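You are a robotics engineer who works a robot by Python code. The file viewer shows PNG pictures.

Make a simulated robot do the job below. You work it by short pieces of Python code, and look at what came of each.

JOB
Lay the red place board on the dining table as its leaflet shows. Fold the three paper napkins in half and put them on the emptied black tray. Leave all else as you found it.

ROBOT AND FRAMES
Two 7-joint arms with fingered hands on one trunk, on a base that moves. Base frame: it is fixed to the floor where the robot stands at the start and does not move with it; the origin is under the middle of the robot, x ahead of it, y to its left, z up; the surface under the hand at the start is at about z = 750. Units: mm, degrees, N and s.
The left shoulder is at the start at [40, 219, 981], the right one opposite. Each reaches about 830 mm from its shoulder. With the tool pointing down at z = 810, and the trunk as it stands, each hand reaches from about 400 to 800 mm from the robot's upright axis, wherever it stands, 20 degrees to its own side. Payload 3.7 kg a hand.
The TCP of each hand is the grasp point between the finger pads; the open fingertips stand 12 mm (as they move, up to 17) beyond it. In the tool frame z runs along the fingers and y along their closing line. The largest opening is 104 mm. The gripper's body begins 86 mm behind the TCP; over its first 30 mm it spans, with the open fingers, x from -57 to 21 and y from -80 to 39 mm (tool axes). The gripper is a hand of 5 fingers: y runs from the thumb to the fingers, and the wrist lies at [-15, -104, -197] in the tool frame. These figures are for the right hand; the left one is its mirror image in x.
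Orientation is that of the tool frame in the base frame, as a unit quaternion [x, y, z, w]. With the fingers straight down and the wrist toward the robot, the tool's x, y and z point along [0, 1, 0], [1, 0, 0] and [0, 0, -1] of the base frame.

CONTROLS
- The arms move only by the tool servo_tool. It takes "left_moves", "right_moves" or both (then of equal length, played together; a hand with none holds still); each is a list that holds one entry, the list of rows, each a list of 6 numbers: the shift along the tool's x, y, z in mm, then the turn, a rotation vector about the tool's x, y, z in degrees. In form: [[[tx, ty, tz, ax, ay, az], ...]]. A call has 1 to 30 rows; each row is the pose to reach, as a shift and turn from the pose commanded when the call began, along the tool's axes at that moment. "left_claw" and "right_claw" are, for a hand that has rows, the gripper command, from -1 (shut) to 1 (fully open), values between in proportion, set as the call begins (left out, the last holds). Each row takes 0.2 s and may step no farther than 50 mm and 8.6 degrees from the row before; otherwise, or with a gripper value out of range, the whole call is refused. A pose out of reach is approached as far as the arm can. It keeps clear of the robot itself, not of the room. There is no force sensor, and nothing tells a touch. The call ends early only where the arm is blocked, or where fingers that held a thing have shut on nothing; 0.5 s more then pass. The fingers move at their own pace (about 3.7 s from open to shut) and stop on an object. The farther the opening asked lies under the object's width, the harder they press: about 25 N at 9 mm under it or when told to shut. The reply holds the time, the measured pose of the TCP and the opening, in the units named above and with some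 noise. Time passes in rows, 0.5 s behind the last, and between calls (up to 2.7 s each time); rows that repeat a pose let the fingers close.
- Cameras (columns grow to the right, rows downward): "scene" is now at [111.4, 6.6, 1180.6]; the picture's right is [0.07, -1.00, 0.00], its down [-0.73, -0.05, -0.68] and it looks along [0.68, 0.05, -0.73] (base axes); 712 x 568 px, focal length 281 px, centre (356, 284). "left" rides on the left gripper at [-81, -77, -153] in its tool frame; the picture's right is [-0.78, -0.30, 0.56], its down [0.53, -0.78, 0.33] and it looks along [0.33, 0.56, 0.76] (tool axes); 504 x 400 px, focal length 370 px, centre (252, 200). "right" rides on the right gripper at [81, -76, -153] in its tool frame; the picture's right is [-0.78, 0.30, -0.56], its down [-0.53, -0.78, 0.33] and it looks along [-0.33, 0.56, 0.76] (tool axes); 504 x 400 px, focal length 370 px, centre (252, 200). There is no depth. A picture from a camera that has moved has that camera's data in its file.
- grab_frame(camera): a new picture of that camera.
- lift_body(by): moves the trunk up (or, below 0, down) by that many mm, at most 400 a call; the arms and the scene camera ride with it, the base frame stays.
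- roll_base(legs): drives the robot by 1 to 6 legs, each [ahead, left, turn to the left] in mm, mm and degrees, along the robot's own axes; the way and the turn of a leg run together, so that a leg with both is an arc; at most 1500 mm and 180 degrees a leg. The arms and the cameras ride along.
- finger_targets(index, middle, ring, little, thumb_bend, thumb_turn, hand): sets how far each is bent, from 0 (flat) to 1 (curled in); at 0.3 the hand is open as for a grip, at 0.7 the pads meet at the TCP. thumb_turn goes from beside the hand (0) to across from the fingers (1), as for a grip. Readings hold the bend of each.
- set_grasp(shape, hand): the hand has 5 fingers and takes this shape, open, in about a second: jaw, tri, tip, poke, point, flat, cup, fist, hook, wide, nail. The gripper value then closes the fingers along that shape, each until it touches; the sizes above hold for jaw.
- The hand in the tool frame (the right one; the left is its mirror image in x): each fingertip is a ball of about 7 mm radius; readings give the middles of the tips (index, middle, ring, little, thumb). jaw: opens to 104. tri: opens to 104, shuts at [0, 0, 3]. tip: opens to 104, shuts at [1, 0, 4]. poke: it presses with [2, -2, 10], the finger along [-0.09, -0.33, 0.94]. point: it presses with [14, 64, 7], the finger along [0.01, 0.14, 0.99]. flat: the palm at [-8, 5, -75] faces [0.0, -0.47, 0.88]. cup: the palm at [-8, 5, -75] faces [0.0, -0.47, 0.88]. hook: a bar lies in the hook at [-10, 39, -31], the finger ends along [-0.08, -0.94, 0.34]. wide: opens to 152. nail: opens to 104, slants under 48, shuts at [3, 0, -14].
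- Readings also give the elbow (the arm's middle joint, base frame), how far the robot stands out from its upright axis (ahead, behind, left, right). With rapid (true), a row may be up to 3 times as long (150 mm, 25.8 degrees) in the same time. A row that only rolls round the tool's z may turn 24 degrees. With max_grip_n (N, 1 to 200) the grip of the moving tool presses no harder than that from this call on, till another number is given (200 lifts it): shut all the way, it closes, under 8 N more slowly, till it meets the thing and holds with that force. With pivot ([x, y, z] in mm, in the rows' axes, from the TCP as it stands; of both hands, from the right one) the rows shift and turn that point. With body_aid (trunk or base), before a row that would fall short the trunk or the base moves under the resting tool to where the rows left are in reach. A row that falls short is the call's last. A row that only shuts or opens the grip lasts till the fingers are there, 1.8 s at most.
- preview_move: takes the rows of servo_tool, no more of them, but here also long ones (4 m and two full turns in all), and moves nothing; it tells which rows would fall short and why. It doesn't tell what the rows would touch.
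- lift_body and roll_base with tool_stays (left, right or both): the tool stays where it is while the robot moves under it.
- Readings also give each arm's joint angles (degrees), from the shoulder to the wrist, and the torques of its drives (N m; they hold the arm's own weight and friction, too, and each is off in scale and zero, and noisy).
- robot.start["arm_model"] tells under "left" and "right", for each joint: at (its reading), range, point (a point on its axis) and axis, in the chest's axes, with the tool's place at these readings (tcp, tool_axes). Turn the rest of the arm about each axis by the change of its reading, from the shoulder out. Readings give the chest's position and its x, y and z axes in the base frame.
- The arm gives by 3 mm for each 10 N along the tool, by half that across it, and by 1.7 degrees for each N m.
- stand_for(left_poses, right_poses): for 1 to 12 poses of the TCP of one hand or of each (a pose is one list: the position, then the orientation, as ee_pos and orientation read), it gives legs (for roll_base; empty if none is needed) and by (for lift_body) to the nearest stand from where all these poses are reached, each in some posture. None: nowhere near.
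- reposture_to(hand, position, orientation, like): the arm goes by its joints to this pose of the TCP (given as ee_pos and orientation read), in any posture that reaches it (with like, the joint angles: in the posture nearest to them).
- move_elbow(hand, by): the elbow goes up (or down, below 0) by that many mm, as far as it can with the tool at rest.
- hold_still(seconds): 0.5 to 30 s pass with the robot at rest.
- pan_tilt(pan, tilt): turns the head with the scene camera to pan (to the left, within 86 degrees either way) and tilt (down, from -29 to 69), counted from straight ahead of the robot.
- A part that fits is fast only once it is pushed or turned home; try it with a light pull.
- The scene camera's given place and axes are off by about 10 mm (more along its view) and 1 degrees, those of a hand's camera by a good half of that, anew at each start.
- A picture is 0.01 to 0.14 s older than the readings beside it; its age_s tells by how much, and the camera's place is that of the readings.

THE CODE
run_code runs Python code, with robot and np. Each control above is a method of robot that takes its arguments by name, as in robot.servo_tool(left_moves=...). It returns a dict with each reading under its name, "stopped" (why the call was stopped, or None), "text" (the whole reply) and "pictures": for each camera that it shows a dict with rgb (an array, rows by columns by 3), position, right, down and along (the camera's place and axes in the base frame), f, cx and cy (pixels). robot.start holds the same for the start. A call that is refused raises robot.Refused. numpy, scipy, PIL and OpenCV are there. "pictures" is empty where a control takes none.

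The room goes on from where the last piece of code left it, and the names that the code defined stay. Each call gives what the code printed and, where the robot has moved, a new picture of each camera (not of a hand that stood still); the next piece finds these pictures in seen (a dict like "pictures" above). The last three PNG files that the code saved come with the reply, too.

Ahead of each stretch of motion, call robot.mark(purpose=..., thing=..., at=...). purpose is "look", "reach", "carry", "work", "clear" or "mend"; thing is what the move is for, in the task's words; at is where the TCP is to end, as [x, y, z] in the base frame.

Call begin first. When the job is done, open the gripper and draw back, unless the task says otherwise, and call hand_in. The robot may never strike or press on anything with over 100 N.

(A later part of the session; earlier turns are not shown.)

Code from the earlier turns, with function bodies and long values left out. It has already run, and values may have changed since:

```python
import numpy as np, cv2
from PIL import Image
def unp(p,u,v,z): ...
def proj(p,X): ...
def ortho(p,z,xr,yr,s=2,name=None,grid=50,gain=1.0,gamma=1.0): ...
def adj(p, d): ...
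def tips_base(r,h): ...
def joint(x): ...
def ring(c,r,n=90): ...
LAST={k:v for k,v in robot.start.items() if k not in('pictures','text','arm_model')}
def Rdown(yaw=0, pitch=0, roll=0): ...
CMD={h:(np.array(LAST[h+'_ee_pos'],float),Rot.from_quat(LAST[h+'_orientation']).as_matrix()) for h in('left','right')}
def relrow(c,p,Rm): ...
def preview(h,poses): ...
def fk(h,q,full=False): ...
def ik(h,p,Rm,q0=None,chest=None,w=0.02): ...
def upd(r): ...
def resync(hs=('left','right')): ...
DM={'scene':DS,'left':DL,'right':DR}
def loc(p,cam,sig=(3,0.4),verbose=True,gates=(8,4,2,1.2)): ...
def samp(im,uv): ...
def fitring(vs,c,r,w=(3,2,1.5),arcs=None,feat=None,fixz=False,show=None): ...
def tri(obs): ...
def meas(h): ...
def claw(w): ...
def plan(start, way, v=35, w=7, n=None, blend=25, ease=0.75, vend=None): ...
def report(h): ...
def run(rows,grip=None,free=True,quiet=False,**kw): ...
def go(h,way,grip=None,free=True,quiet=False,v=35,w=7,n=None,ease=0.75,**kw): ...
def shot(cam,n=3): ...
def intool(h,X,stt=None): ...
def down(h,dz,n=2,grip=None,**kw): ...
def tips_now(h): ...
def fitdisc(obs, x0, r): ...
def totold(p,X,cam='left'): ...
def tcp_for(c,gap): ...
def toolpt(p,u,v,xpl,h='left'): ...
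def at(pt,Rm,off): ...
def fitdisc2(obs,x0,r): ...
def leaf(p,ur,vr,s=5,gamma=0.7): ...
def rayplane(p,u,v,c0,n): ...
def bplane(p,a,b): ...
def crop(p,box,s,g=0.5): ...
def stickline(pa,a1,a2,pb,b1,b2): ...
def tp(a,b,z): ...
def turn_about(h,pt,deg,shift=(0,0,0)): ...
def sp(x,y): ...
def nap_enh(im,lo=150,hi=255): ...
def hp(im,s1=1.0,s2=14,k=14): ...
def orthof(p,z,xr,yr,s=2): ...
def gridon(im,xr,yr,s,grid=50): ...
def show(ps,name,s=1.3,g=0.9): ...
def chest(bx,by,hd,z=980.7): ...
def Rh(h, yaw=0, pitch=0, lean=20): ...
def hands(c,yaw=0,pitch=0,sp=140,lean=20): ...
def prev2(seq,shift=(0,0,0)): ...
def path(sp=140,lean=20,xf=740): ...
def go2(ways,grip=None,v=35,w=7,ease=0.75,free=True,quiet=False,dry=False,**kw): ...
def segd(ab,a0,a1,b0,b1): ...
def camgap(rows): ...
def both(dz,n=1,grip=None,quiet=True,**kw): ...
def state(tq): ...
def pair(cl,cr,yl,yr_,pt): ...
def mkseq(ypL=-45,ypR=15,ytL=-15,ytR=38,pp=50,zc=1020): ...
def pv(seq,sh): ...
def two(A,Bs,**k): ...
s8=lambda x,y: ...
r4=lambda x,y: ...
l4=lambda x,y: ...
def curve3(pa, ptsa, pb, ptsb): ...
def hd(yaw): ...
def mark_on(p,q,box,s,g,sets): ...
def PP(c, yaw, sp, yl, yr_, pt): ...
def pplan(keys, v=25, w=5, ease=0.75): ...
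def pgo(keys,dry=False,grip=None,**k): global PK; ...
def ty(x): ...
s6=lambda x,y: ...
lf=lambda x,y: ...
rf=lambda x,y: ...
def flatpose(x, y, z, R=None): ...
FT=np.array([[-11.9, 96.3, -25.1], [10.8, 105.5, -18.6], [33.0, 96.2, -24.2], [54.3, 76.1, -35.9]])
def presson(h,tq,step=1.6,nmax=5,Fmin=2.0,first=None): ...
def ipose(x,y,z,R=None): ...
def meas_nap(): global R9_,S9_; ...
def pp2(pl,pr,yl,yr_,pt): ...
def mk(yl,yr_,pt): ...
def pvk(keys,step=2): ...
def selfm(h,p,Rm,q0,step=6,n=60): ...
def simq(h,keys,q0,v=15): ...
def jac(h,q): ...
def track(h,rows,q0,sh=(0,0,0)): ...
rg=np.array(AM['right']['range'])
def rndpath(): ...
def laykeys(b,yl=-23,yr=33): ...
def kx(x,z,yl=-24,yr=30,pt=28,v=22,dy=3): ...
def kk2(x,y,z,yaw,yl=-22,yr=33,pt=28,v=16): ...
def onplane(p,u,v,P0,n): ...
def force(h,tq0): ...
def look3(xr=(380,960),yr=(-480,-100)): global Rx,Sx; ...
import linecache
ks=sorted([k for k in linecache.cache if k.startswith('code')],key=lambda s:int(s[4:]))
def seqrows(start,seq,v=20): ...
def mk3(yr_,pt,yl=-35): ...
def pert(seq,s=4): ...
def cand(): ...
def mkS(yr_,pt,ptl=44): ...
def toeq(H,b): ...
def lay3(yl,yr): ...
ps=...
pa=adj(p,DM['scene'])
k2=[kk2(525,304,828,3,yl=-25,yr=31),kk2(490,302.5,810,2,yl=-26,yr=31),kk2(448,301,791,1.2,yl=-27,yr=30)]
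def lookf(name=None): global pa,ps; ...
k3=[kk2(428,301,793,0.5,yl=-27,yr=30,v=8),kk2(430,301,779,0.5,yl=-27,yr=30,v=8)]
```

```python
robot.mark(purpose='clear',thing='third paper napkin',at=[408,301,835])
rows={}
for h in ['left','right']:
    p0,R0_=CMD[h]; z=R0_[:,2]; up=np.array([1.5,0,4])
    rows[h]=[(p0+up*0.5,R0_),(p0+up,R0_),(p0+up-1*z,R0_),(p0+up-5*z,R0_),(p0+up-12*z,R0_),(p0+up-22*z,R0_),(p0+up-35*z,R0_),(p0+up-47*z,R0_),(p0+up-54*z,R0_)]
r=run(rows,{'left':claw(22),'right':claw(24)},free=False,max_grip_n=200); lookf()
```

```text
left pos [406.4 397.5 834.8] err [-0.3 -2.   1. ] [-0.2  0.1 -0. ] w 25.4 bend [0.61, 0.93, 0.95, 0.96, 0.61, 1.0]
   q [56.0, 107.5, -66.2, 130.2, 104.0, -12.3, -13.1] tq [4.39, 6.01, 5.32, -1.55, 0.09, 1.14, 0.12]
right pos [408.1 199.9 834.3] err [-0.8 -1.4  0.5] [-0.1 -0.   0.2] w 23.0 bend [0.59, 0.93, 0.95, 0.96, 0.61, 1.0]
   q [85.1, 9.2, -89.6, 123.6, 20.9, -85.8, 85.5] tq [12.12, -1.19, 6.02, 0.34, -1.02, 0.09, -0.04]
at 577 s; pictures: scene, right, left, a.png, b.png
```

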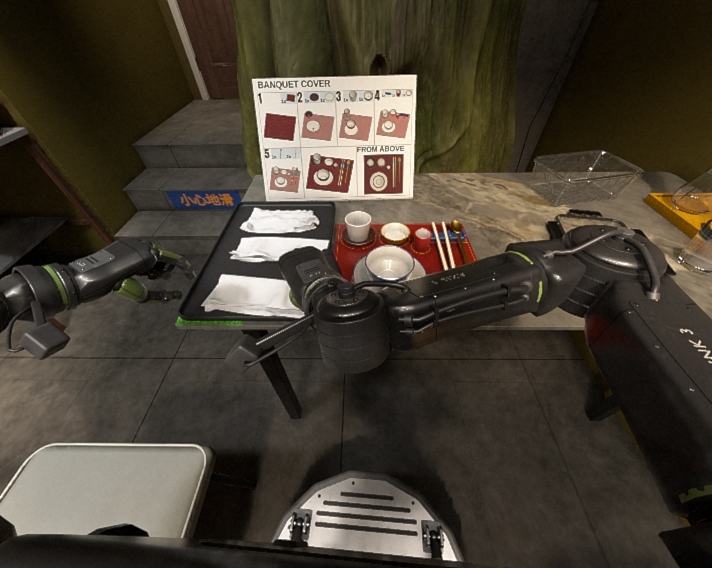

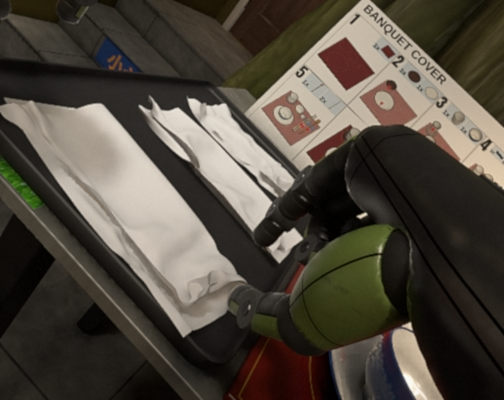

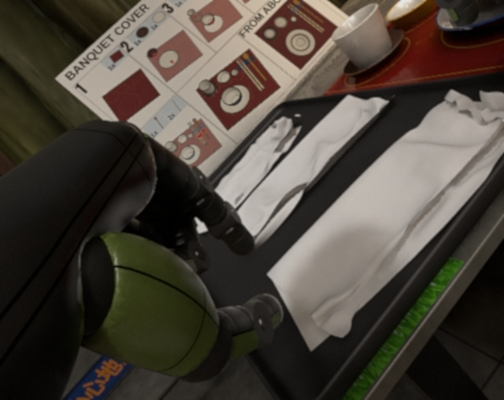

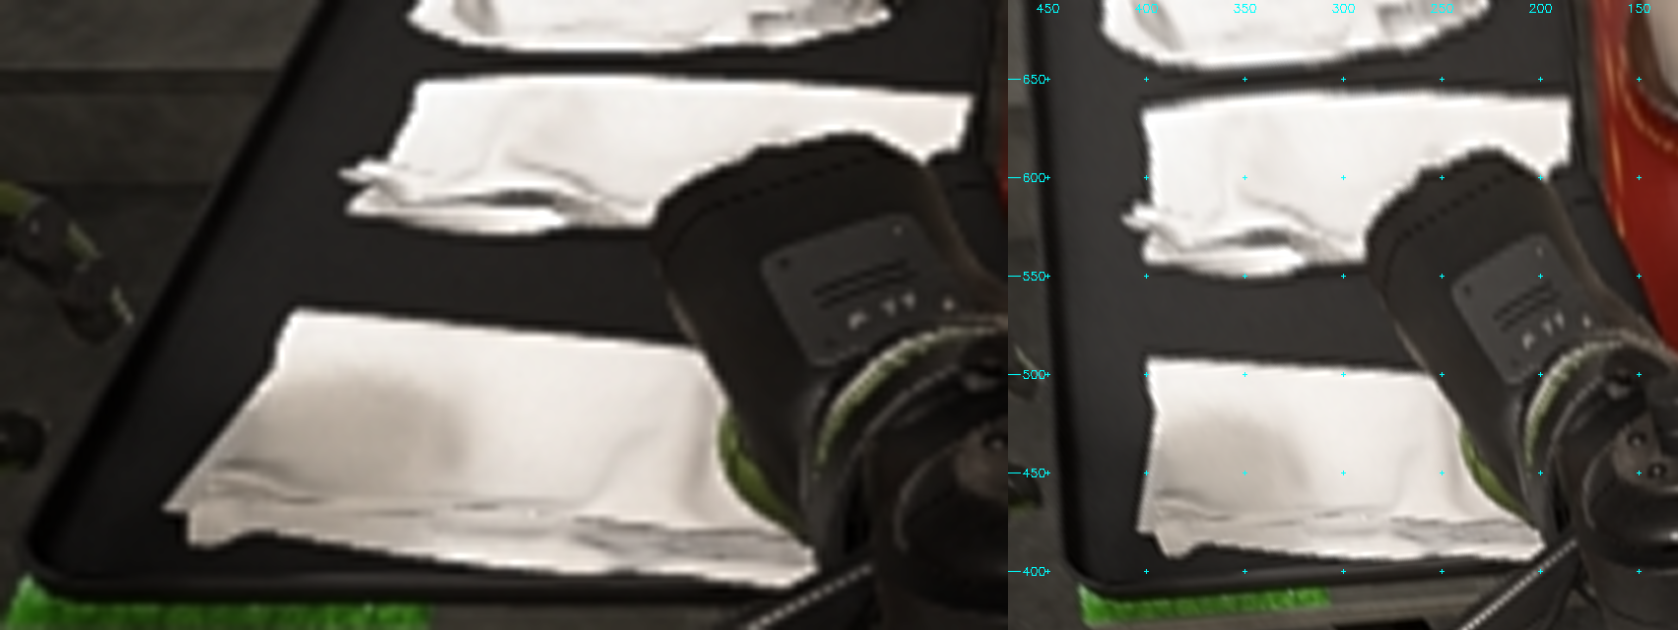

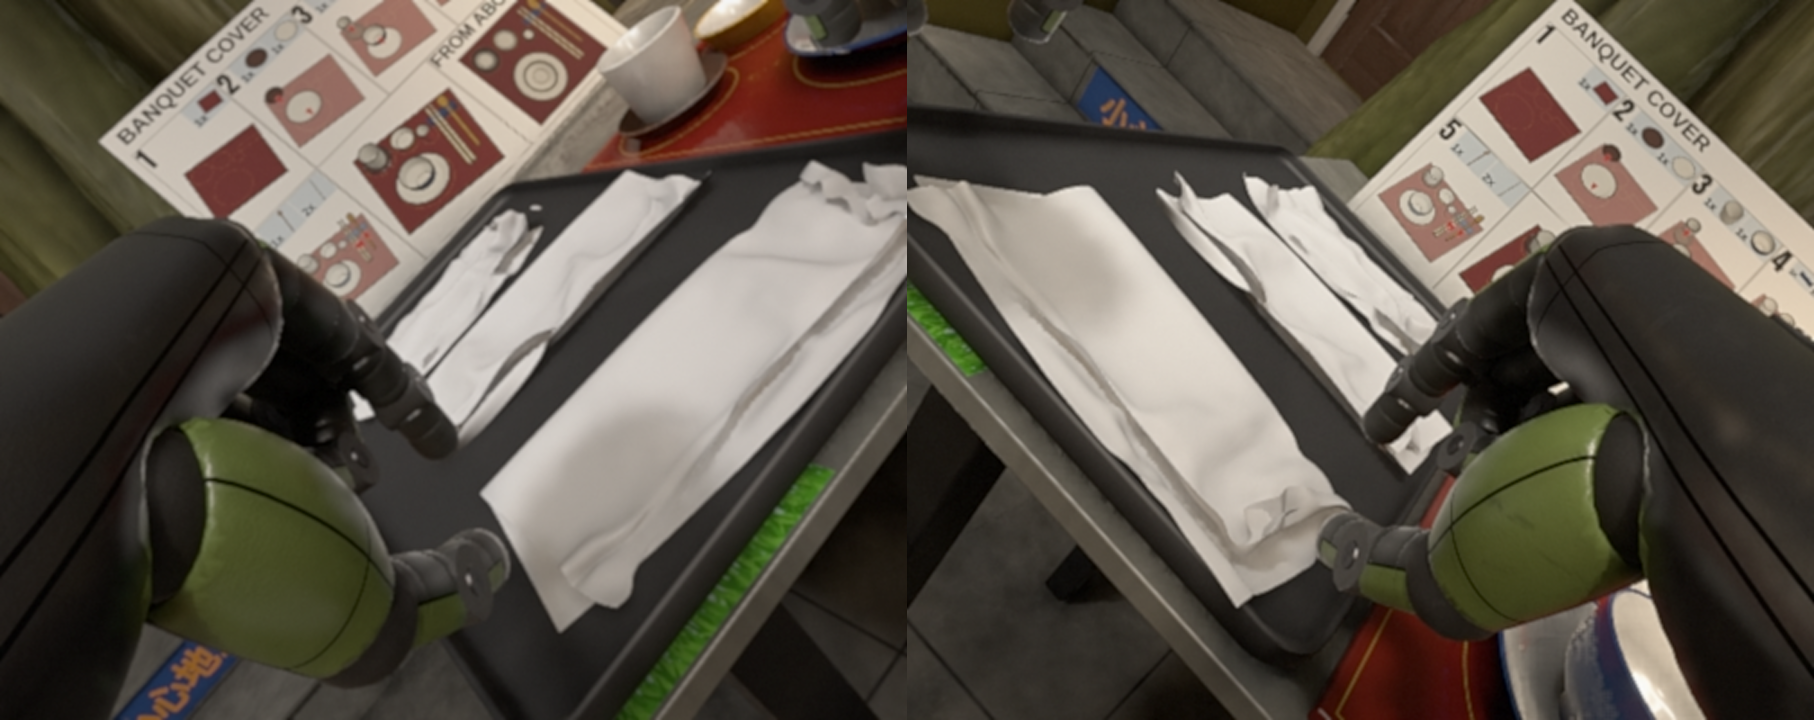

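```python
ps={c:adj(shot(c,5),DM[c]) for c in ['left','right']}
Image.fromarray(np.hstack([crop(ps['left'],(400,70,504,200),7,1.3),crop(ps['right'],(140,220,270,350),7,1.3)])).save('a.png')
Image.fromarray(np.hstack([ortho(ps['right'],762,(380,680),(150,440),3,gamma=1.2),ortho(ps['left'],762,(380,680),(150,440),3,gamma=1.2)])).save('b.png')
```

```text
at 577 s; pictures: a.png, b.png
```

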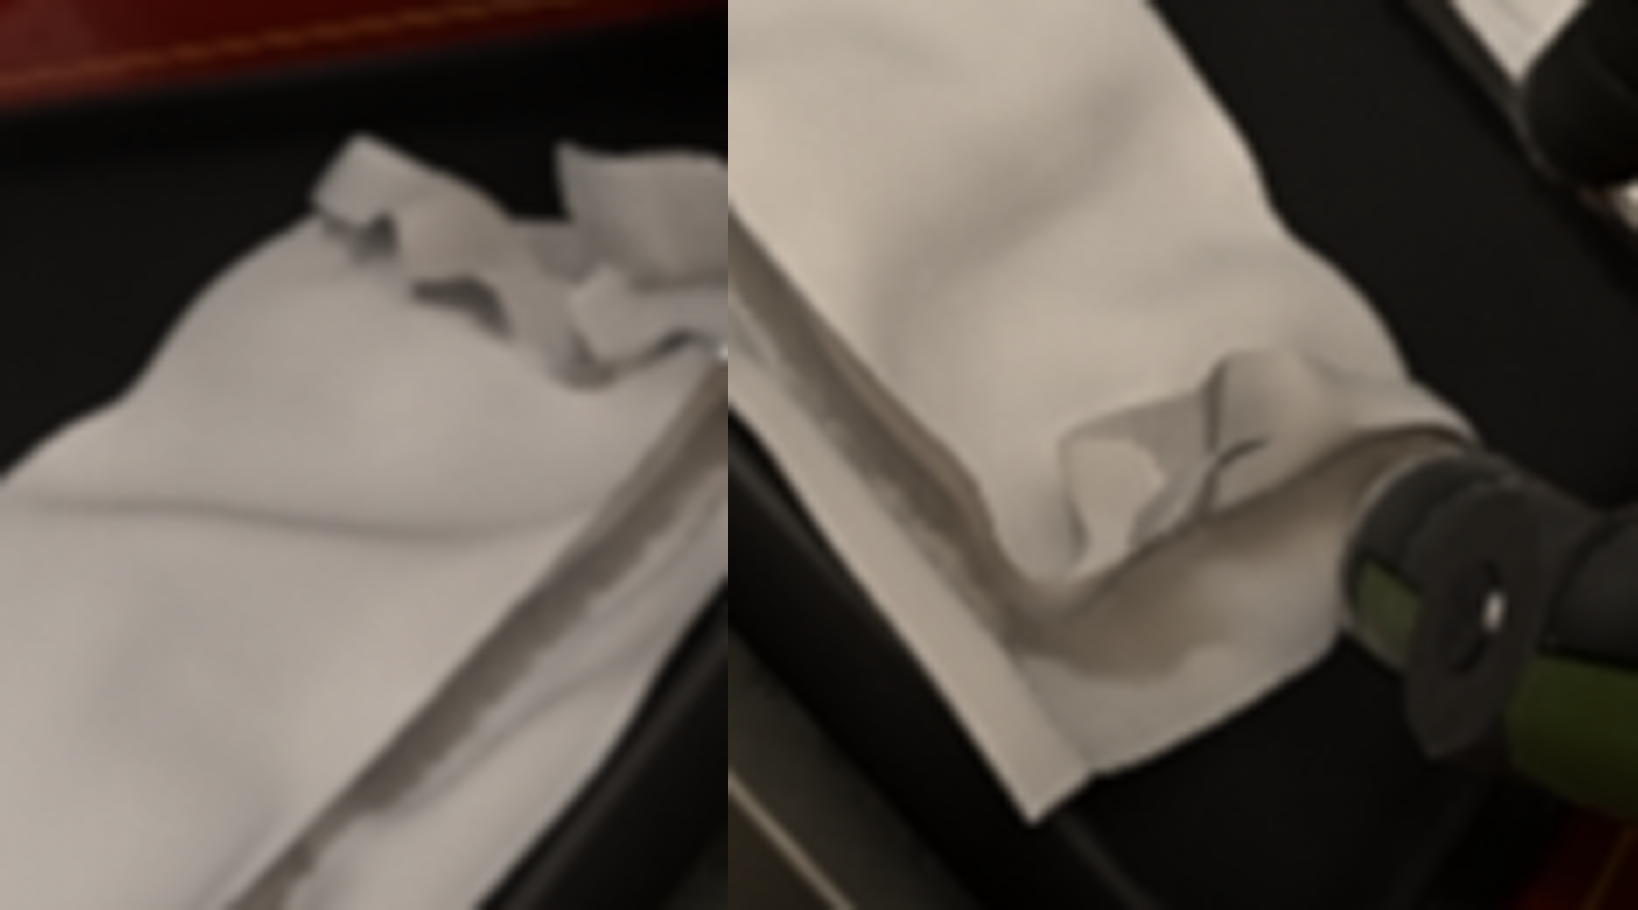

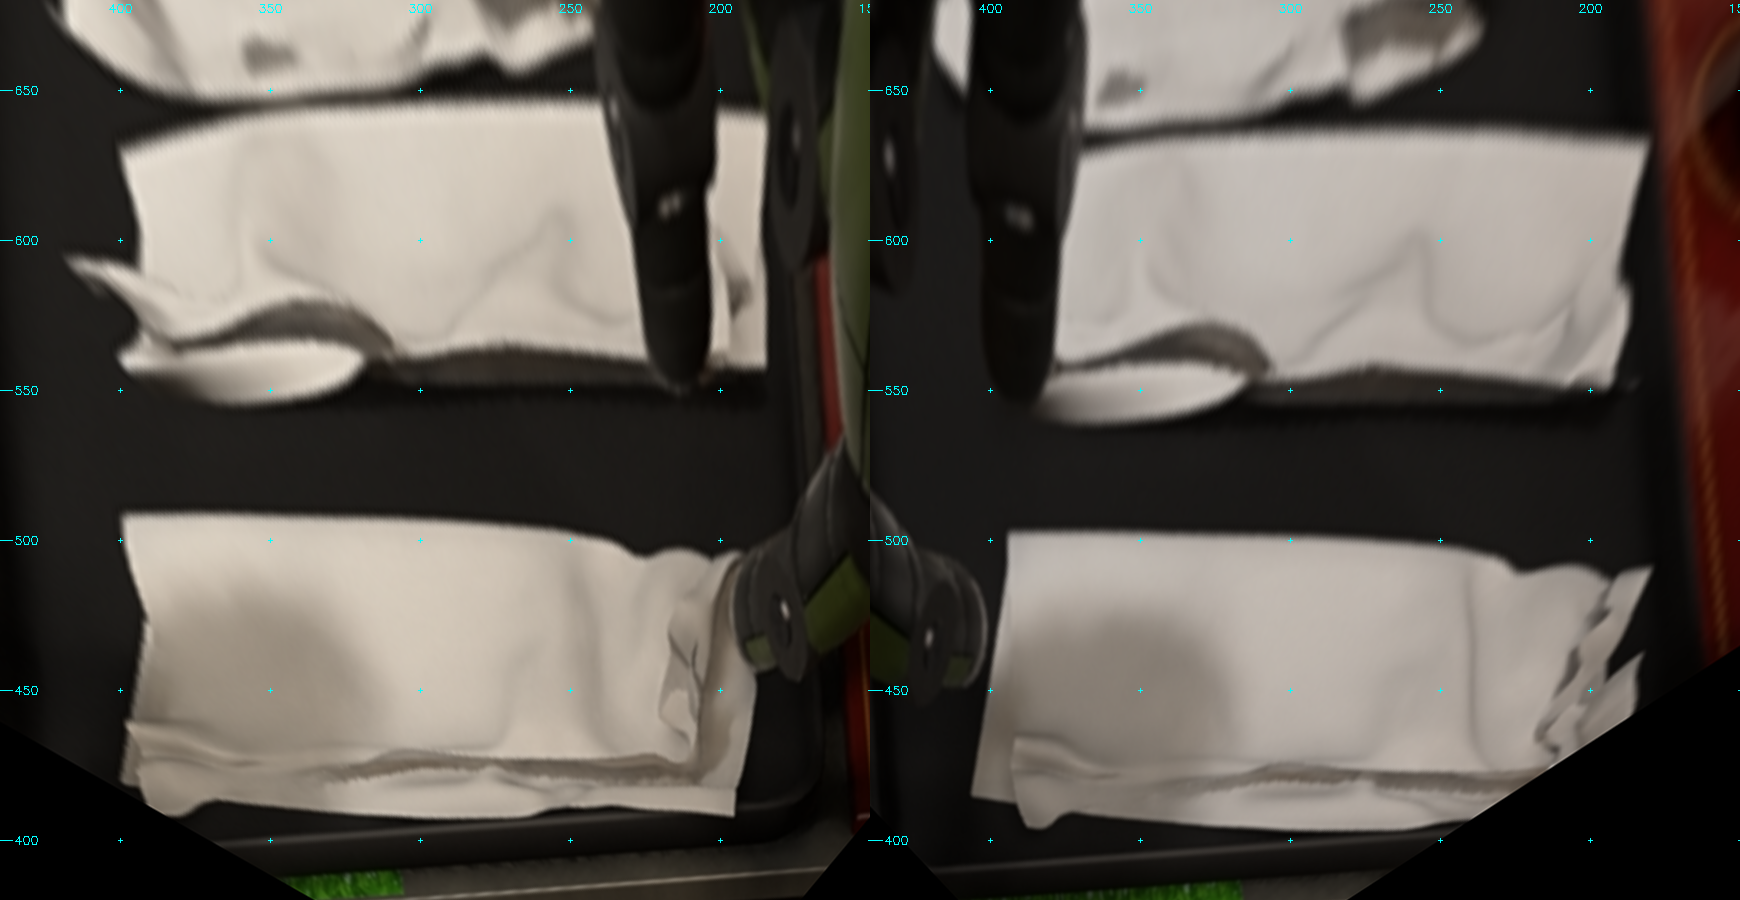

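```python
robot.mark(purpose='reach',thing='press the folds of the paper napkins',at=[400,390,750])
r=robot.set_grasp(shape='flat',hand='left'); upd(r); print(r['left_fingertips'],r['left_bend'])
F5=np.array(r['left_fingertips'])
for pt_ in (14,17,21):
    R_=Rdown(-12,pt_,0); T=F5@R_.T; print(pt_,(T-T[1]).round(0).tolist(),'TCP',(-T[1]).round(0),'wrist',(R_@[15,-104,-197]-T[1]).round(0),'palm',(R_@[8,5,-75]-T[1]).round(0))
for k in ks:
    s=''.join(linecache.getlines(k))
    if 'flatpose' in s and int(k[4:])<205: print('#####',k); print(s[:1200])
```

```text
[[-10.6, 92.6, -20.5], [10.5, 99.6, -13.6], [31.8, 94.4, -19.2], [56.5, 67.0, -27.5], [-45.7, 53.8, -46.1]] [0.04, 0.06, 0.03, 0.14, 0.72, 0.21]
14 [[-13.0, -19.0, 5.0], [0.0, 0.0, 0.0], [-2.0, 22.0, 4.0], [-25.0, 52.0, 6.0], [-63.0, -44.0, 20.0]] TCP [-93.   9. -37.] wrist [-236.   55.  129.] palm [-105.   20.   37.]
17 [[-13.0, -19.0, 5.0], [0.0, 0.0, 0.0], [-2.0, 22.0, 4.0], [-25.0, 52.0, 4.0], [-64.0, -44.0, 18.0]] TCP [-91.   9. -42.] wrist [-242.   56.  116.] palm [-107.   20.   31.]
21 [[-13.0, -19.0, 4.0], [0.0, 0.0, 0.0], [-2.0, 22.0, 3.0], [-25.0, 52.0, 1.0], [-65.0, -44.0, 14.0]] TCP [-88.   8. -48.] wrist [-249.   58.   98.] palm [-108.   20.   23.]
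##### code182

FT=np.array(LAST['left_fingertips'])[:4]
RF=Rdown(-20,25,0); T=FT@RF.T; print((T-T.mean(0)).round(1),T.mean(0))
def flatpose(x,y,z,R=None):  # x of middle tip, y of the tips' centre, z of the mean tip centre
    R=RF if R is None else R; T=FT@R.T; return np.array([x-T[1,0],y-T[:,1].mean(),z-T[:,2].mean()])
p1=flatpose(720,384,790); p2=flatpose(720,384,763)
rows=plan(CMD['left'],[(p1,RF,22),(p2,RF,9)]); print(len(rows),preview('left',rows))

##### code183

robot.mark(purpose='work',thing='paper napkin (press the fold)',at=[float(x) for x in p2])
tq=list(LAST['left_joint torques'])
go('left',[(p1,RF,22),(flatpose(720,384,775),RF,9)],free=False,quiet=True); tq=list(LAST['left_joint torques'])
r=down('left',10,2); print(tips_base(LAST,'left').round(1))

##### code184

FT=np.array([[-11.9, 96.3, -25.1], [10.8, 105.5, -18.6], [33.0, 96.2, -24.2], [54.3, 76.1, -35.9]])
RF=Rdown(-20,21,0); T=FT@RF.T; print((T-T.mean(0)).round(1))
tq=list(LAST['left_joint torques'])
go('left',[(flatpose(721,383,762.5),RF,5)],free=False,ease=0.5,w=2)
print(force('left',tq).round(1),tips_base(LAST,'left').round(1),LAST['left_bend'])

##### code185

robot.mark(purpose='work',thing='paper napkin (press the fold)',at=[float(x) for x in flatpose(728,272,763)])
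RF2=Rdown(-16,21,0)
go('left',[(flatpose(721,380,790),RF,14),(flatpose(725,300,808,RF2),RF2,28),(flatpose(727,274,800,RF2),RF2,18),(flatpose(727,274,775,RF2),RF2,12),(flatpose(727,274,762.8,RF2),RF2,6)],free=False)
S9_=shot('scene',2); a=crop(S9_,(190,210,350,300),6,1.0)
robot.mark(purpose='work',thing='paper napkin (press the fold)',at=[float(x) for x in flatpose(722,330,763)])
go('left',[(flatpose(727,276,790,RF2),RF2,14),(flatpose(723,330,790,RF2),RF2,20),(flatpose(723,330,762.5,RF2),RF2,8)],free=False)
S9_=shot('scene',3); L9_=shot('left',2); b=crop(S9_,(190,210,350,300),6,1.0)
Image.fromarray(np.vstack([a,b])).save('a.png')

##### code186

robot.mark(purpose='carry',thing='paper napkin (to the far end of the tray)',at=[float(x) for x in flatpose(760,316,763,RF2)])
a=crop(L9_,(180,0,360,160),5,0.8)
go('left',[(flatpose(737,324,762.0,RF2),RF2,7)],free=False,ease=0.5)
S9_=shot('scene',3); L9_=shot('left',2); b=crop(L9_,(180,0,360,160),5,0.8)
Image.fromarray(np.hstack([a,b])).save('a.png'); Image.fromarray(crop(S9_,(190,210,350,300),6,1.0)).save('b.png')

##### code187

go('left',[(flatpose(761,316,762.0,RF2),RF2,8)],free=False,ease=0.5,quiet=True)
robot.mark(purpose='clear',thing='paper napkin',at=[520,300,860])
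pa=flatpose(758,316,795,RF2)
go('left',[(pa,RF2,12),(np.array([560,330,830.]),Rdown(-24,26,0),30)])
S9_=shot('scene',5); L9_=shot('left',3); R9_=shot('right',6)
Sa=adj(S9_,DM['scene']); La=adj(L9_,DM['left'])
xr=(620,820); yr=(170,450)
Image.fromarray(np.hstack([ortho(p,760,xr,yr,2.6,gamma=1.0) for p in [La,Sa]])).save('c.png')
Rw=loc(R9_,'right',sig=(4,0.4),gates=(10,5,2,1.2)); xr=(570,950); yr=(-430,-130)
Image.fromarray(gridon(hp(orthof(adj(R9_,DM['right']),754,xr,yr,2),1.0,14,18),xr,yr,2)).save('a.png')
at 578 s; pictures: scene, left
```

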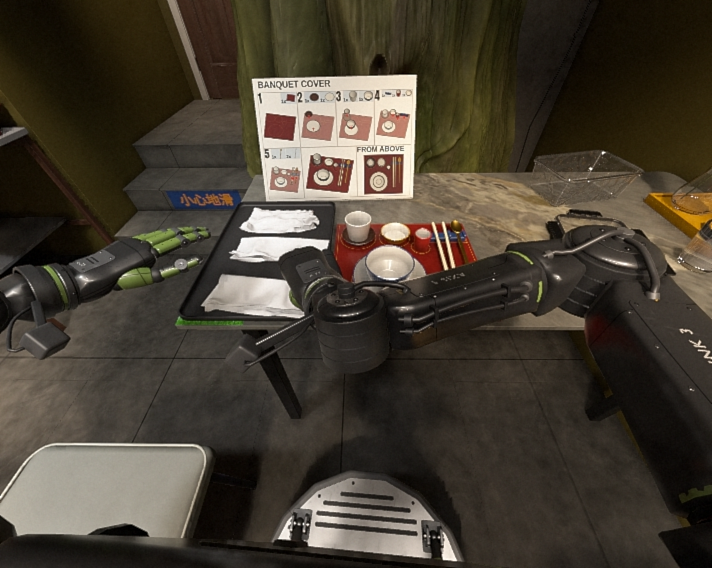

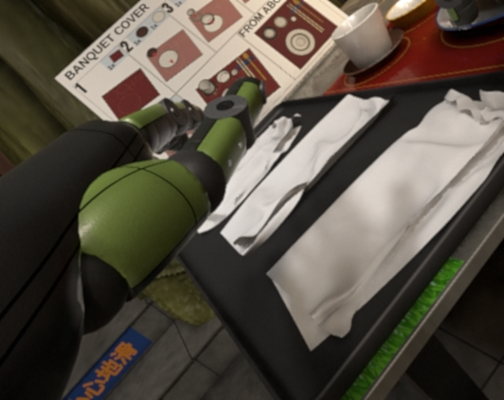

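```python
F5=np.vstack([FT,[-48,48,-50]])
def FP(x,y,z,yaw,pt=21): R_=Rdown(yaw,pt,0); return (flatpose(x,y,z,R_),R_)
for yw in (-16,-8,0): R_=Rdown(yw,21,0); p_=flatpose(0,0,0,R_); print(yw,(p_+F5@R_.T).round(0).tolist())
seq=[FP(497,368,800,-16),FP(497,365,763,-16),FP(497,330,790,-14),FP(497,292,763,-12),FP(510,292,763,-7),FP(512,290,769,-7),FP(520,228,769,-2),FP(520,228,763,-2),FP(560,240,800,-5),FP(600,365,800,-12),FP(600,365,763,-12),FP(635,230,765,-2),FP(755,260,765,-5)]
for sh in (0,-30,-60):
    rows=plan(CMD['left'],seq,v=15,w=4); Q=track('left',rows,LAST['left_joint angles'],sh=np.array([sh,0,0])); print(sh,np.minimum(Q-rg[:,0],rg[:,1]-Q).min(0).round(0))
print(Q[::6].round(0))
Rr=Rdown(10,15,0); ret=[(np.array([400,60,900.]),Rdown(22,24,0)),(np.array([430,-170,900.]),Rr)]
a={'left_moves':[[relrow(CMD['left'],*s) for s in [CMD['left']]+seq]],'right_moves':[[relrow(CMD['right'],*s) for s in ret+[ret[-1]]*(len(seq)-1)]]}
print(robot.preview_move(**a)['text'][:700])
```

```text
-16 [[-17.0, -33.0, 0.0], [0.0, -14.0, -3.0], [-4.0, 10.0, -1.0], [-20.0, 37.0, 3.0], [-79.0, -53.0, 6.0]]
-8 [[-14.0, -34.0, 0.0], [0.0, -13.0, -3.0], [-7.0, 11.0, -1.0], [-27.0, 35.0, 3.0], [-72.0, -62.0, 6.0]]
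0 [[-11.0, -33.0, 0.0], [0.0, -11.0, -3.0], [-11.0, 11.0, -1.0], [-34.0, 33.0, 3.0], [-65.0, -70.0, 6.0]]
0 [95. 40. 51.  3. 66. 31. 81.]
-30 [104.  46.  70.   8.  72.  34.  93.]
-60 [107.  51.  81.  14.  74.  37. 101.]
[[ 51.  95. -58. 120.  90. -19.  -1.]
 [ 46.  86. -63. 125.  35. -30.  52.]
 [ 45.  77. -63. 129.  23. -42.  62.]
 [ 44.  58. -64. 129.  11. -65.  69.]
 [ 49.  47. -64. 124.  12. -74.  68.]
 [ 52.  58. -61. 117.  25. -56.  57.]
 [ 53.  66. -62. 106.  38. -38.  43.]
 [ 50.  53. -61. 106.  23. -49.  54.]
 [ 53.  37. -62. 101.  13. -64.  61.]
 [ 60.  31. -63.  78.  22. -49.  50.]]
every row is in reach
left fingertips at the last pose, as now bent (base frame): [[739.0, 227.0, 759.0], [750.0, 247.0, 755.0], [745.0, 268.0, 759.0], [719.0, 295.0, 758.0], [692.0, 196.0, 770.0]]
right fingertips at the last pose, as now bent (base frame): [[449.0, -168.0, 901.0], [415.0, -183.0, 944.0], [413.0, -200.0, 952.0], [412.0, -211.0, 958.0], [411.0, -174.0, 892.0]]
at 578 s; pictures: scene
```

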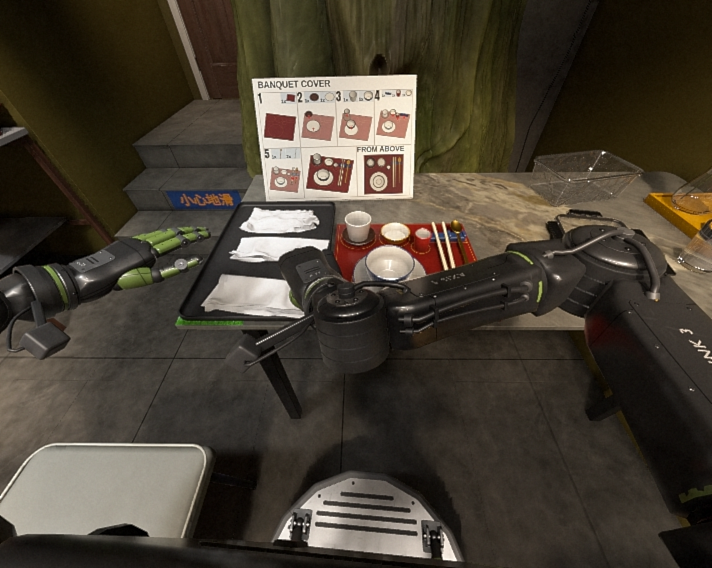

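```python
ways={'left':[FP(497,372,815,-18,23)+(20,),FP(497,366,780,-16)+(14,)],'right':[(np.array([400,120,885.]),Rdown(26,26,0),30),(np.array([410,-20,905.]),Rdown(18,22,0),40),(np.array([430,-170,905.]),Rr,40)]}
rows=go2(ways,dry=True); print(camgap(rows))
robot.mark(purpose='work',thing='third paper napkin (press the fold)',at=FP(497,366,763,-16)[0].round(0).tolist())
run(rows,{'right':claw(70)},free=False)
print(LAST['left_fingertips'],tips_base(LAST,'left').round(0))
def look4():
    global Sx,Lx
    Sx=adj(shot('scene',6),DM['scene']); Lx=adj(shot('left',3),DM['left'])
    Image.fromarray(np.hstack([crop(Sx,(175,195,345,325),5.5,1.3),cv2.resize(ortho(Sx,758,(380,790),(130,470),2,gamma=1.2),(593,715))])).save('a.png')
look4()
```

```text
12 ['every row is in reach']
196.54365086408865
left pos [405.1 364.5 722.7] err [-0.7 -2.3  0.4] [-0.3 -0.1 -0.1] w 0.0 bend [0.01, 0.01, 0.0, 0.01, 0.32, 0.0]
   q [68.4, 93.8, -95.7, 135.0, 12.1, -27.7, 71.6] tq [5.84, 4.59, 5.0, 0.95, -0.58, 0.44, 0.24]
right pos [ 429.1 -172.1  905.3] err [-0.9 -2.1  0.3] [ 0.1 -0.1 -0.1] w 73.3 bend [0.42, 0.93, 0.95, 0.96, 0.42, 1.0]
   q [90.1, 76.1, -66.9, 137.0, 65.8, -73.3, 54.2] tq [7.61, -1.26, 5.2, -1.52, -0.76, 0.52, -0.02]
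[[-11.2, 94.3, -21.5], [10.7, 105.9, -18.8], [32.1, 97.6, -24.0], [55.1, 75.6, -37.2], [-40.9, 56.8, -47.1]] [[479. 332. 777.]
 [496. 350. 778.]
 [493. 373. 780.]
 [475. 402. 785.]
 [428. 315. 787.]]
at 581 s; pictures: scene, right, left, a.png
```

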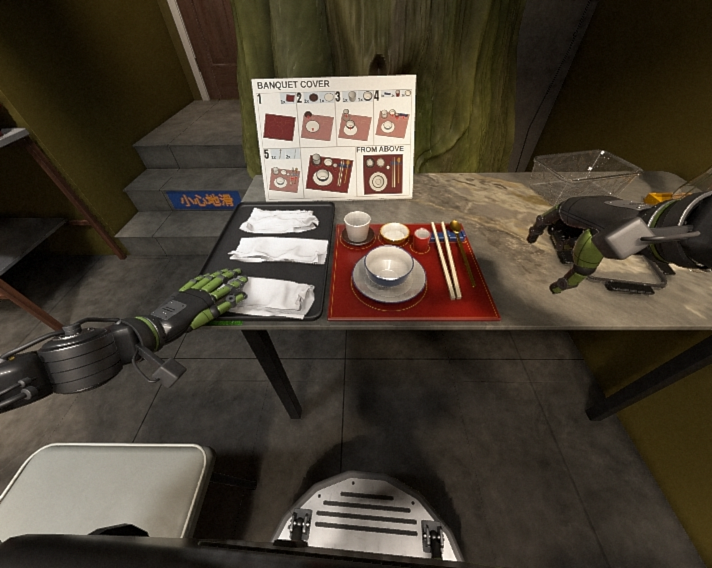

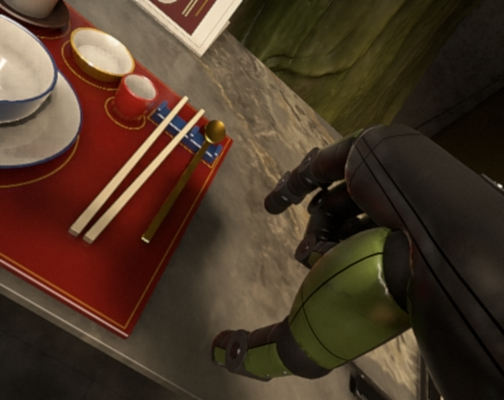

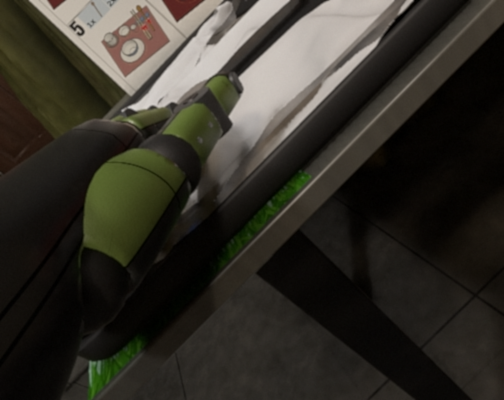

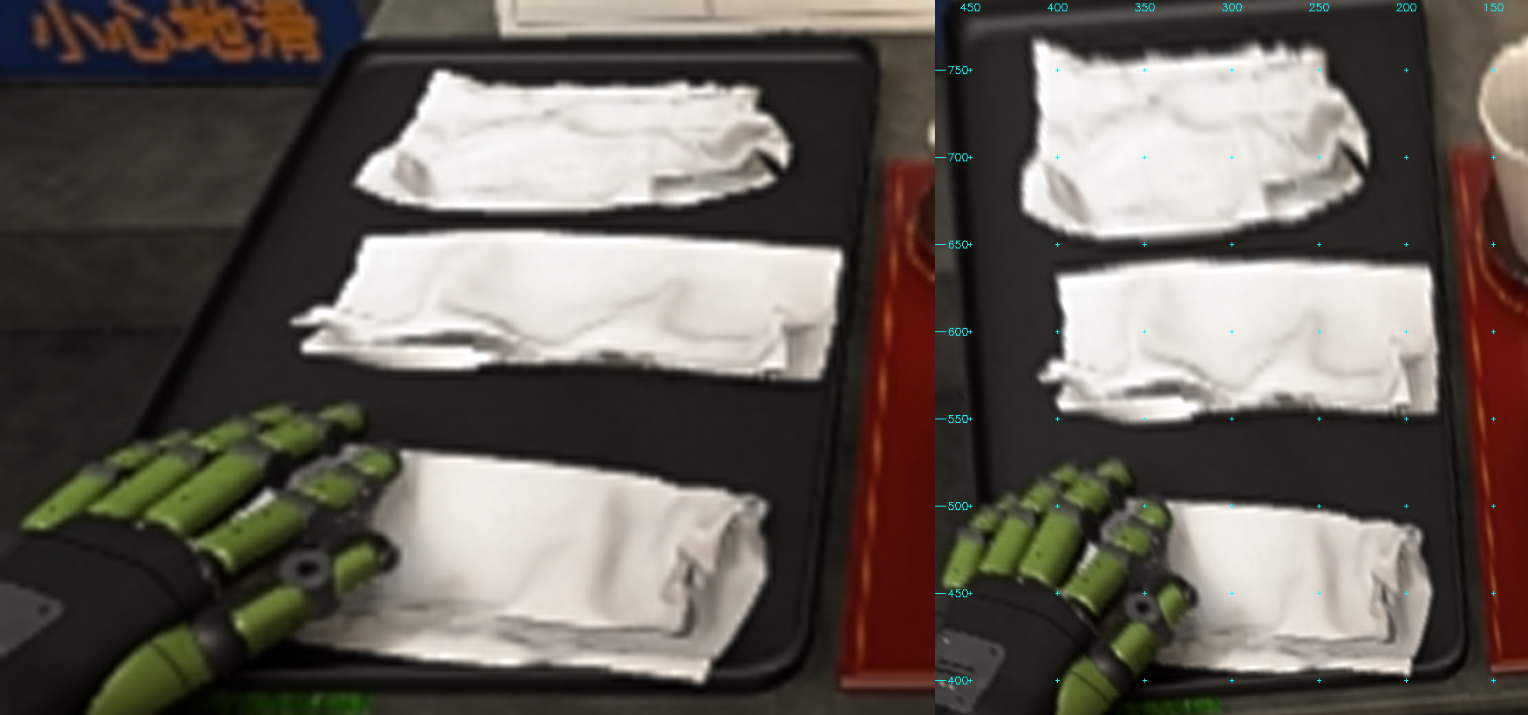

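```python
Image.fromarray(np.hstack([crop(Lx,(60,50,300,330),3.2,0.6),cv2.resize(crop(Sx,(150,255,270,345),10,0.6),(1195,896))])).save('a.png')
print([proj(Lx,t).round(0) for t in tips_base(LAST,'left')],[proj(Sx,t).round(0) for t in tips_base(LAST,'left')])
```

```text
[array([194., 112.]), array([167., 124.]), array([139., 150.]), array([ 98., 190.]), array([222.,  95.])] [array([244., 279.]), array([239., 272.]), array([227., 272.]), array([208., 276.]), array([241., 295.])]
at 581 s; pictures: a.png
```

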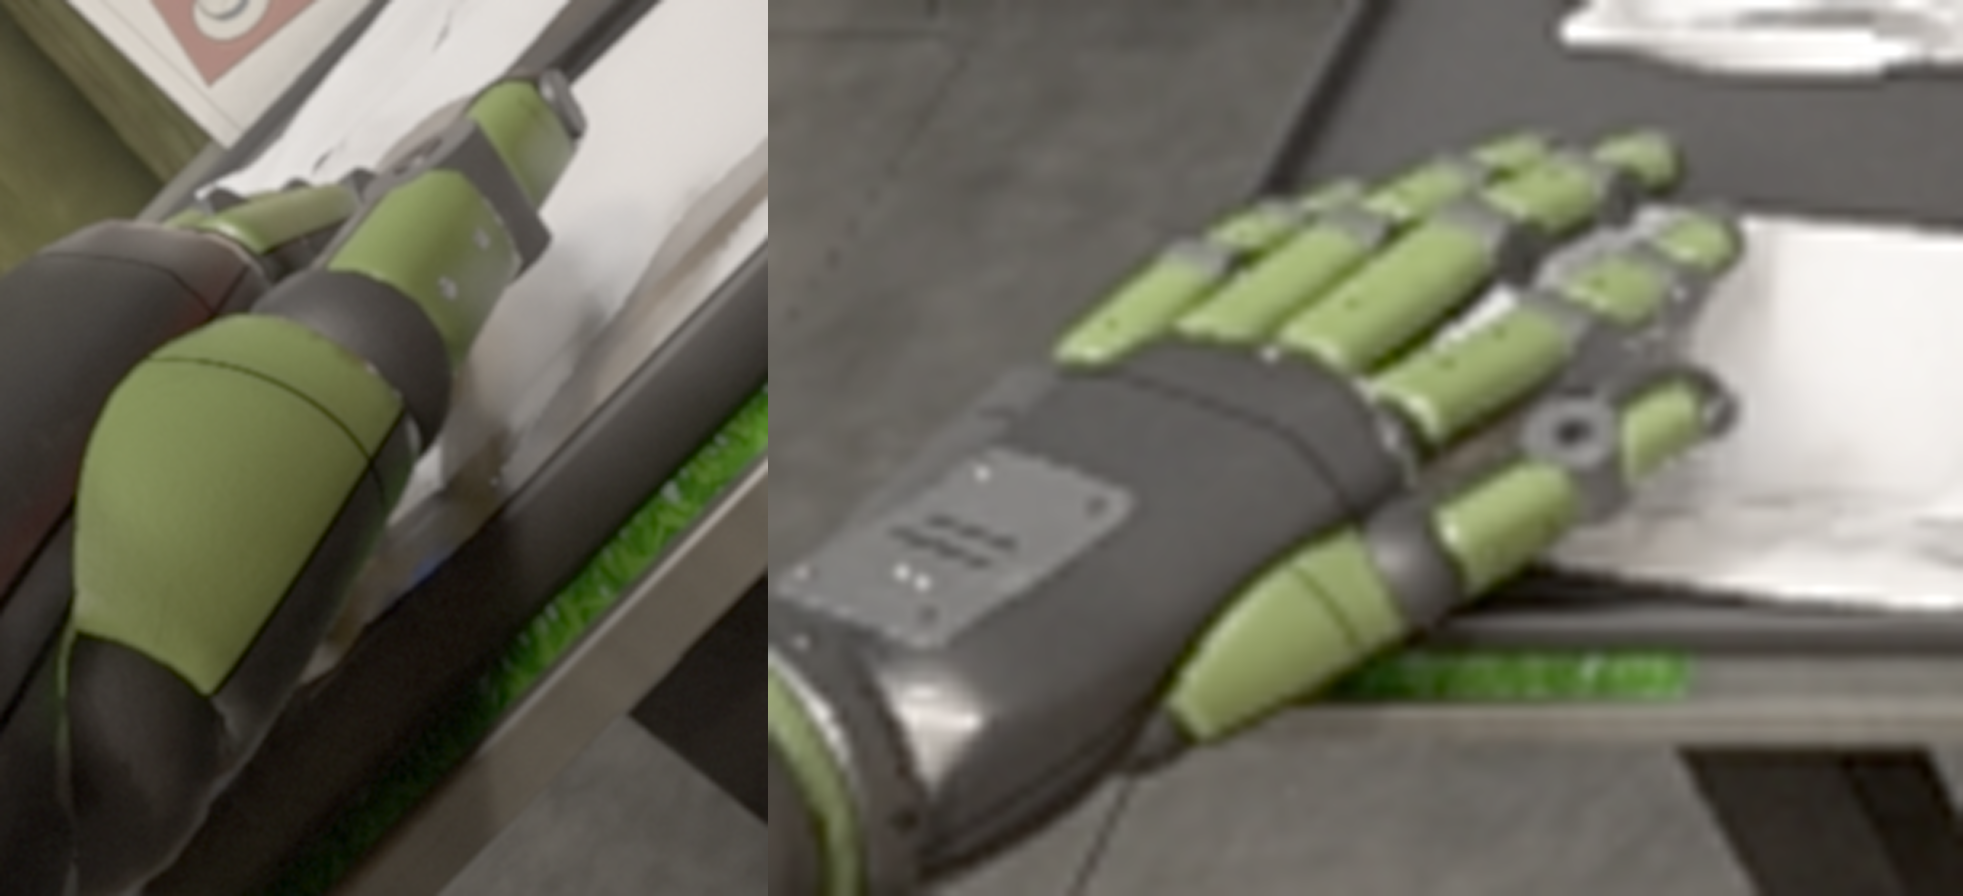

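```python
a1=tri([(Sx,214.2,311.5),(Lx,171,164)]); a2=tri([(Sx,231.7,300),(Lx,205,117)]); a3=tri([(Sx,241,295),(Lx,222,95)]); print(a1,a2,a3)
p_,R_=meas('left'); TH=np.array([R_.T@(a[0]-p_) for a in (a1,a2)]); print(TH.round(0))
FT=np.array(LAST['left_fingertips'])[:4]; F7=np.vstack([LAST['left_fingertips'],TH])
for pt_ in (21,17,14):
    R_=Rdown(-12,pt_,0); print(pt_,(flatpose(497,366,763,R_)+F7@R_.T).round(0).tolist())
```

```text
(array([380.25772886, 343.20069239, 797.11948618]), [array([-0.4, -0.2]), array([ 2. , -0.3])]) (array([412.61030782, 326.67755942, 790.53305537]), [array([-0.1, -0.1]), array([ 0.5, -0. ])]) (array([427.69468142, 315.55398381, 787.72168189]), [array([0., 0.]), array([-0.1,  0. ])])
[[-28.  10. -76.]
 [-35.  41. -57.]]
21 [[481.0, 333.0, 760.0], [497.0, 352.0, 761.0], [492.0, 375.0, 763.0], [472.0, 403.0, 768.0], [432.0, 314.0, 770.0], [382.0, 338.0, 780.0], [415.0, 324.0, 773.0]]
17 [[481.0, 333.0, 760.0], [497.0, 352.0, 760.0], [492.0, 375.0, 763.0], [473.0, 403.0, 769.0], [432.0, 313.0, 773.0], [383.0, 337.0, 787.0], [416.0, 323.0, 778.0]]
14 [[481.0, 333.0, 759.0], [497.0, 352.0, 760.0], [492.0, 375.0, 763.0], [473.0, 403.0, 770.0], [433.0, 313.0, 775.0], [385.0, 337.0, 792.0], [417.0, 323.0, 781.0]]
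at 581 s; pictures: none, as the robot has not moved
```

```python
tq=list(LAST['left_joint torques'])
go('left',[FP(499,368,763.5,-16,17)+(7,)],free=False,w=2.5,ease=0.6)
print(force('left',tq).round(1),tips_base(LAST,'left').round(1),LAST['left_bend'])
```

```text
left pos [402.9 367.7 713.2] err [-1.1 -2.   1.3] [-0.1  0.  -0.1] w 0.0 bend [0.0, 0.01, 0.0, 0.01, 0.32, 0.0]
   q [67.6, 92.6, -93.6, 133.7, 22.6, -29.5, 62.9] tq [6.41, 3.73, 5.0, 1.26, -0.59, 0.38, 0.27]
[-0.5  0.3  0.5] [[479.7 333.9 761.5]
 [497.9 351.6 762.1]
 [494.7 374.8 764.6]
 [477.  403.6 769.8]
 [430.6 317.3 775. ]] [0.0, 0.01, 0.0, 0.01, 0.32, 0.0]
at 582 s; pictures: scene, left
```

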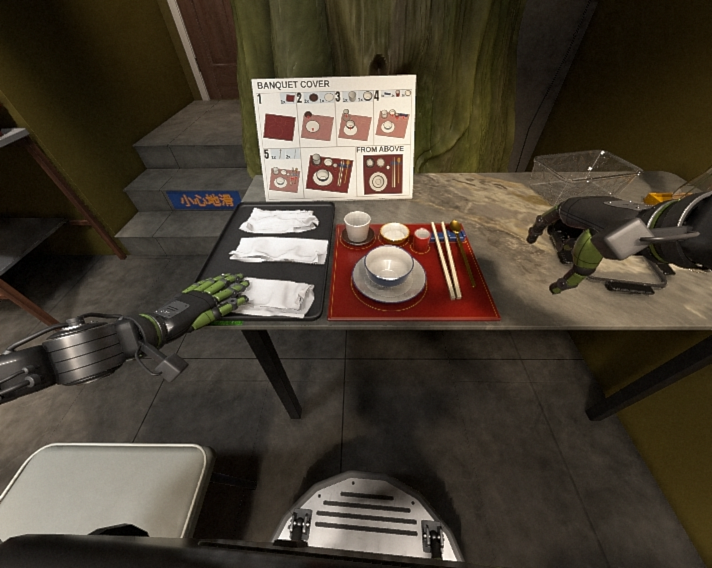

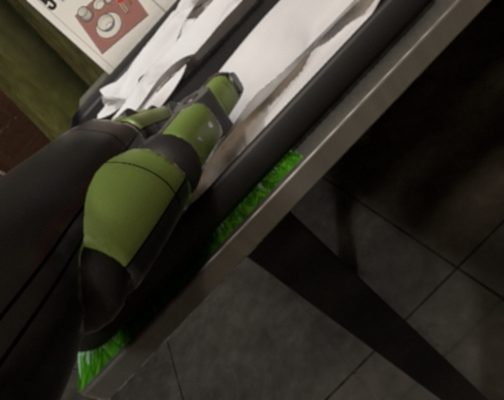

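```python
robot.mark(purpose='work',thing='third paper napkin (press the fold, ease it off the rim)',at=FP(510,298,761,-8,17)[0].round(0).tolist())
go('left',[FP(499,366,783,-16,17)+(12,),FP(497,300,785,-13,17)+(25,),FP(497,298,761.3,-13,17)+(9,)],free=False,ease=0.6)
print(tips_base(LAST,'left').round(1),LAST['left_bend'])
go('left',[FP(511,299,761.3,-8.5,17)+(5,)],free=False,ease=0.5,w=1.6)
look4()
```

```text
left pos [400.4 293.5 710.9] err [-0.9 -1.8  1.2] [-0.2  0.1 -0.3] w 0.0 bend [0.0, 0.0, 0.0, 0.01, 0.32, 0.0]
   q [64.0, 79.2, -91.2, 141.1, 12.0, -51.2, 76.6] tq [7.53, 3.53, 4.63, 1.45, -0.85, 0.4, 0.2]
[[481.6 262.5 763. ]
 [495.4 282.5 760.9]
 [491.8 305.2 762.2]
 [472.7 334.  768.1]
 [430.6 244.6 772.7]] [0.0, 0.0, 0.0, 0.01, 0.32, 0.0]
left pos [413.8 287.3 710.6] err [-0.9 -2.4  0.9] [ 0.2  0.1 -0.1] w 0.0 bend [0.0, 0.0, 0.0, 0.01, 0.32, 0.0]
   q [66.9, 73.9, -93.1, 140.1, 11.8, -59.3, 80.6] tq [7.78, 3.59, 4.64, 2.12, -0.79, 0.08, 0.22]
at 586 s; pictures: scene, left, a.png
```

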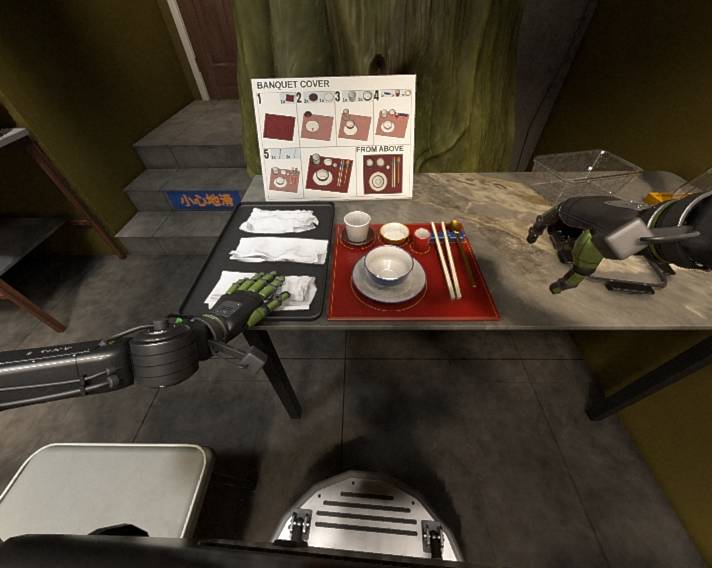

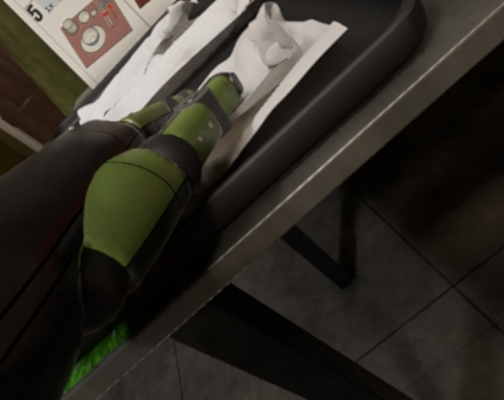

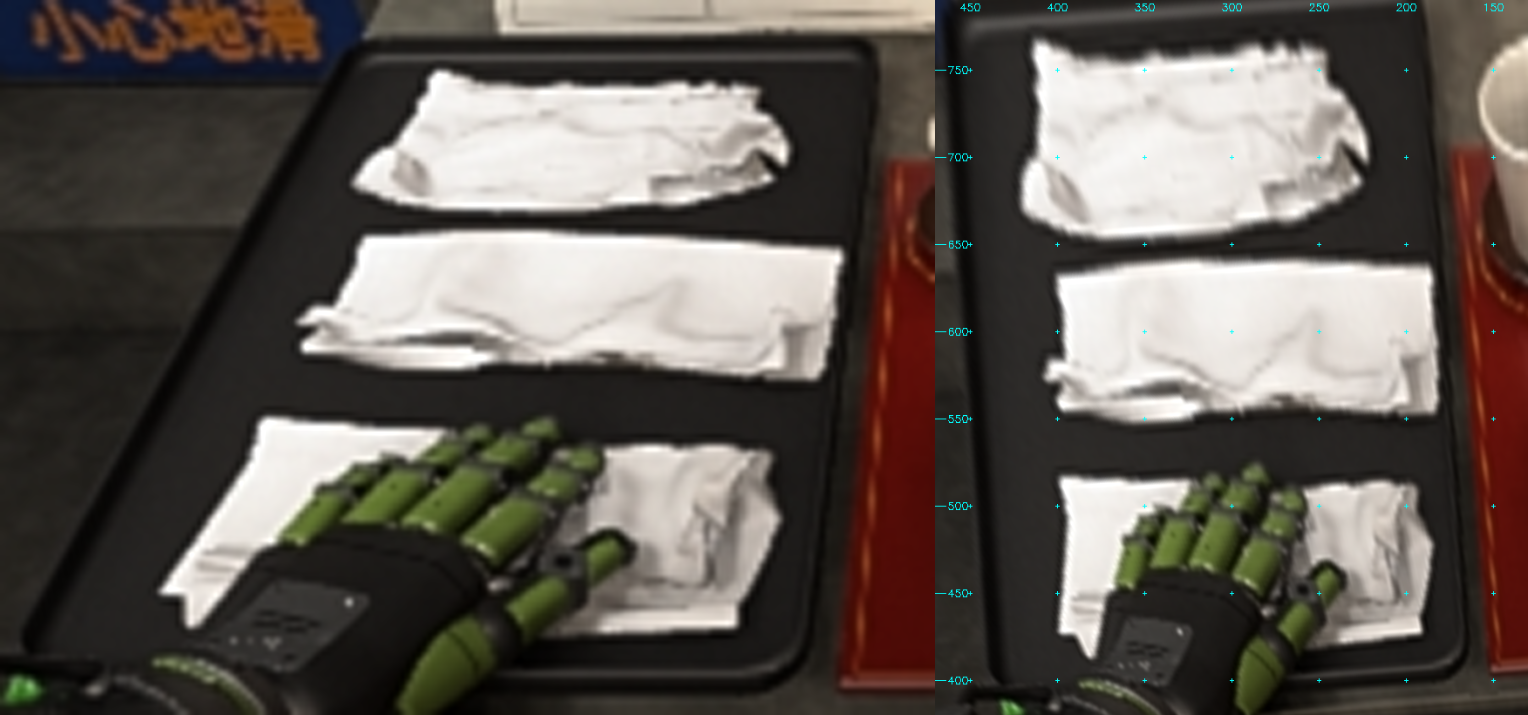

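```python
sw=[FP(511,298,768,-8.5,16)+(8,),FP(509,228,768.5,-7,12)+(14,),FP(509,228,764.3,-7,12)+(4,)]
rows=plan(CMD['left'],sw,ease=0.5,w=3); print(len(rows),preview('left',rows)[:300])
Q=track('left',rows,LAST['left_joint angles']); print(Q[-1].round(0))
print((sw[-1][0]+F7@sw[-1][1].T).round(0))
for alt in [FP(480,228,764.3,-7,12),FP(509,228,764.3,-14,12)]:
    print(track('left',plan(rows[-1],[alt],v=10),Q[-1])[-1].round(0))
```

```text
8 every row is in reach
left fingertips at the last pose, as now bent (base frame): [[495.0, 192.0, 765.0], [509.0, 214.0, 763.0], [502.0, 236.0, 765.0], [480.0, 262.0, 772.0], [449.0, 169.0, 779.0]]
[ 70.  56. -91. 140.  21. -79.  84.]
[[495. 195. 761.]
 [509. 215. 760.]
 [502. 238. 764.]
 [481. 264. 772.]
 [449. 171. 778.]
 [400. 190. 796.]
 [433. 179. 784.]]
[ 69.  57. -92. 146.  18. -83.  86.]
[ 72.  63. -92. 140.  23. -67.  76.]
at 586 s; pictures: scene
```

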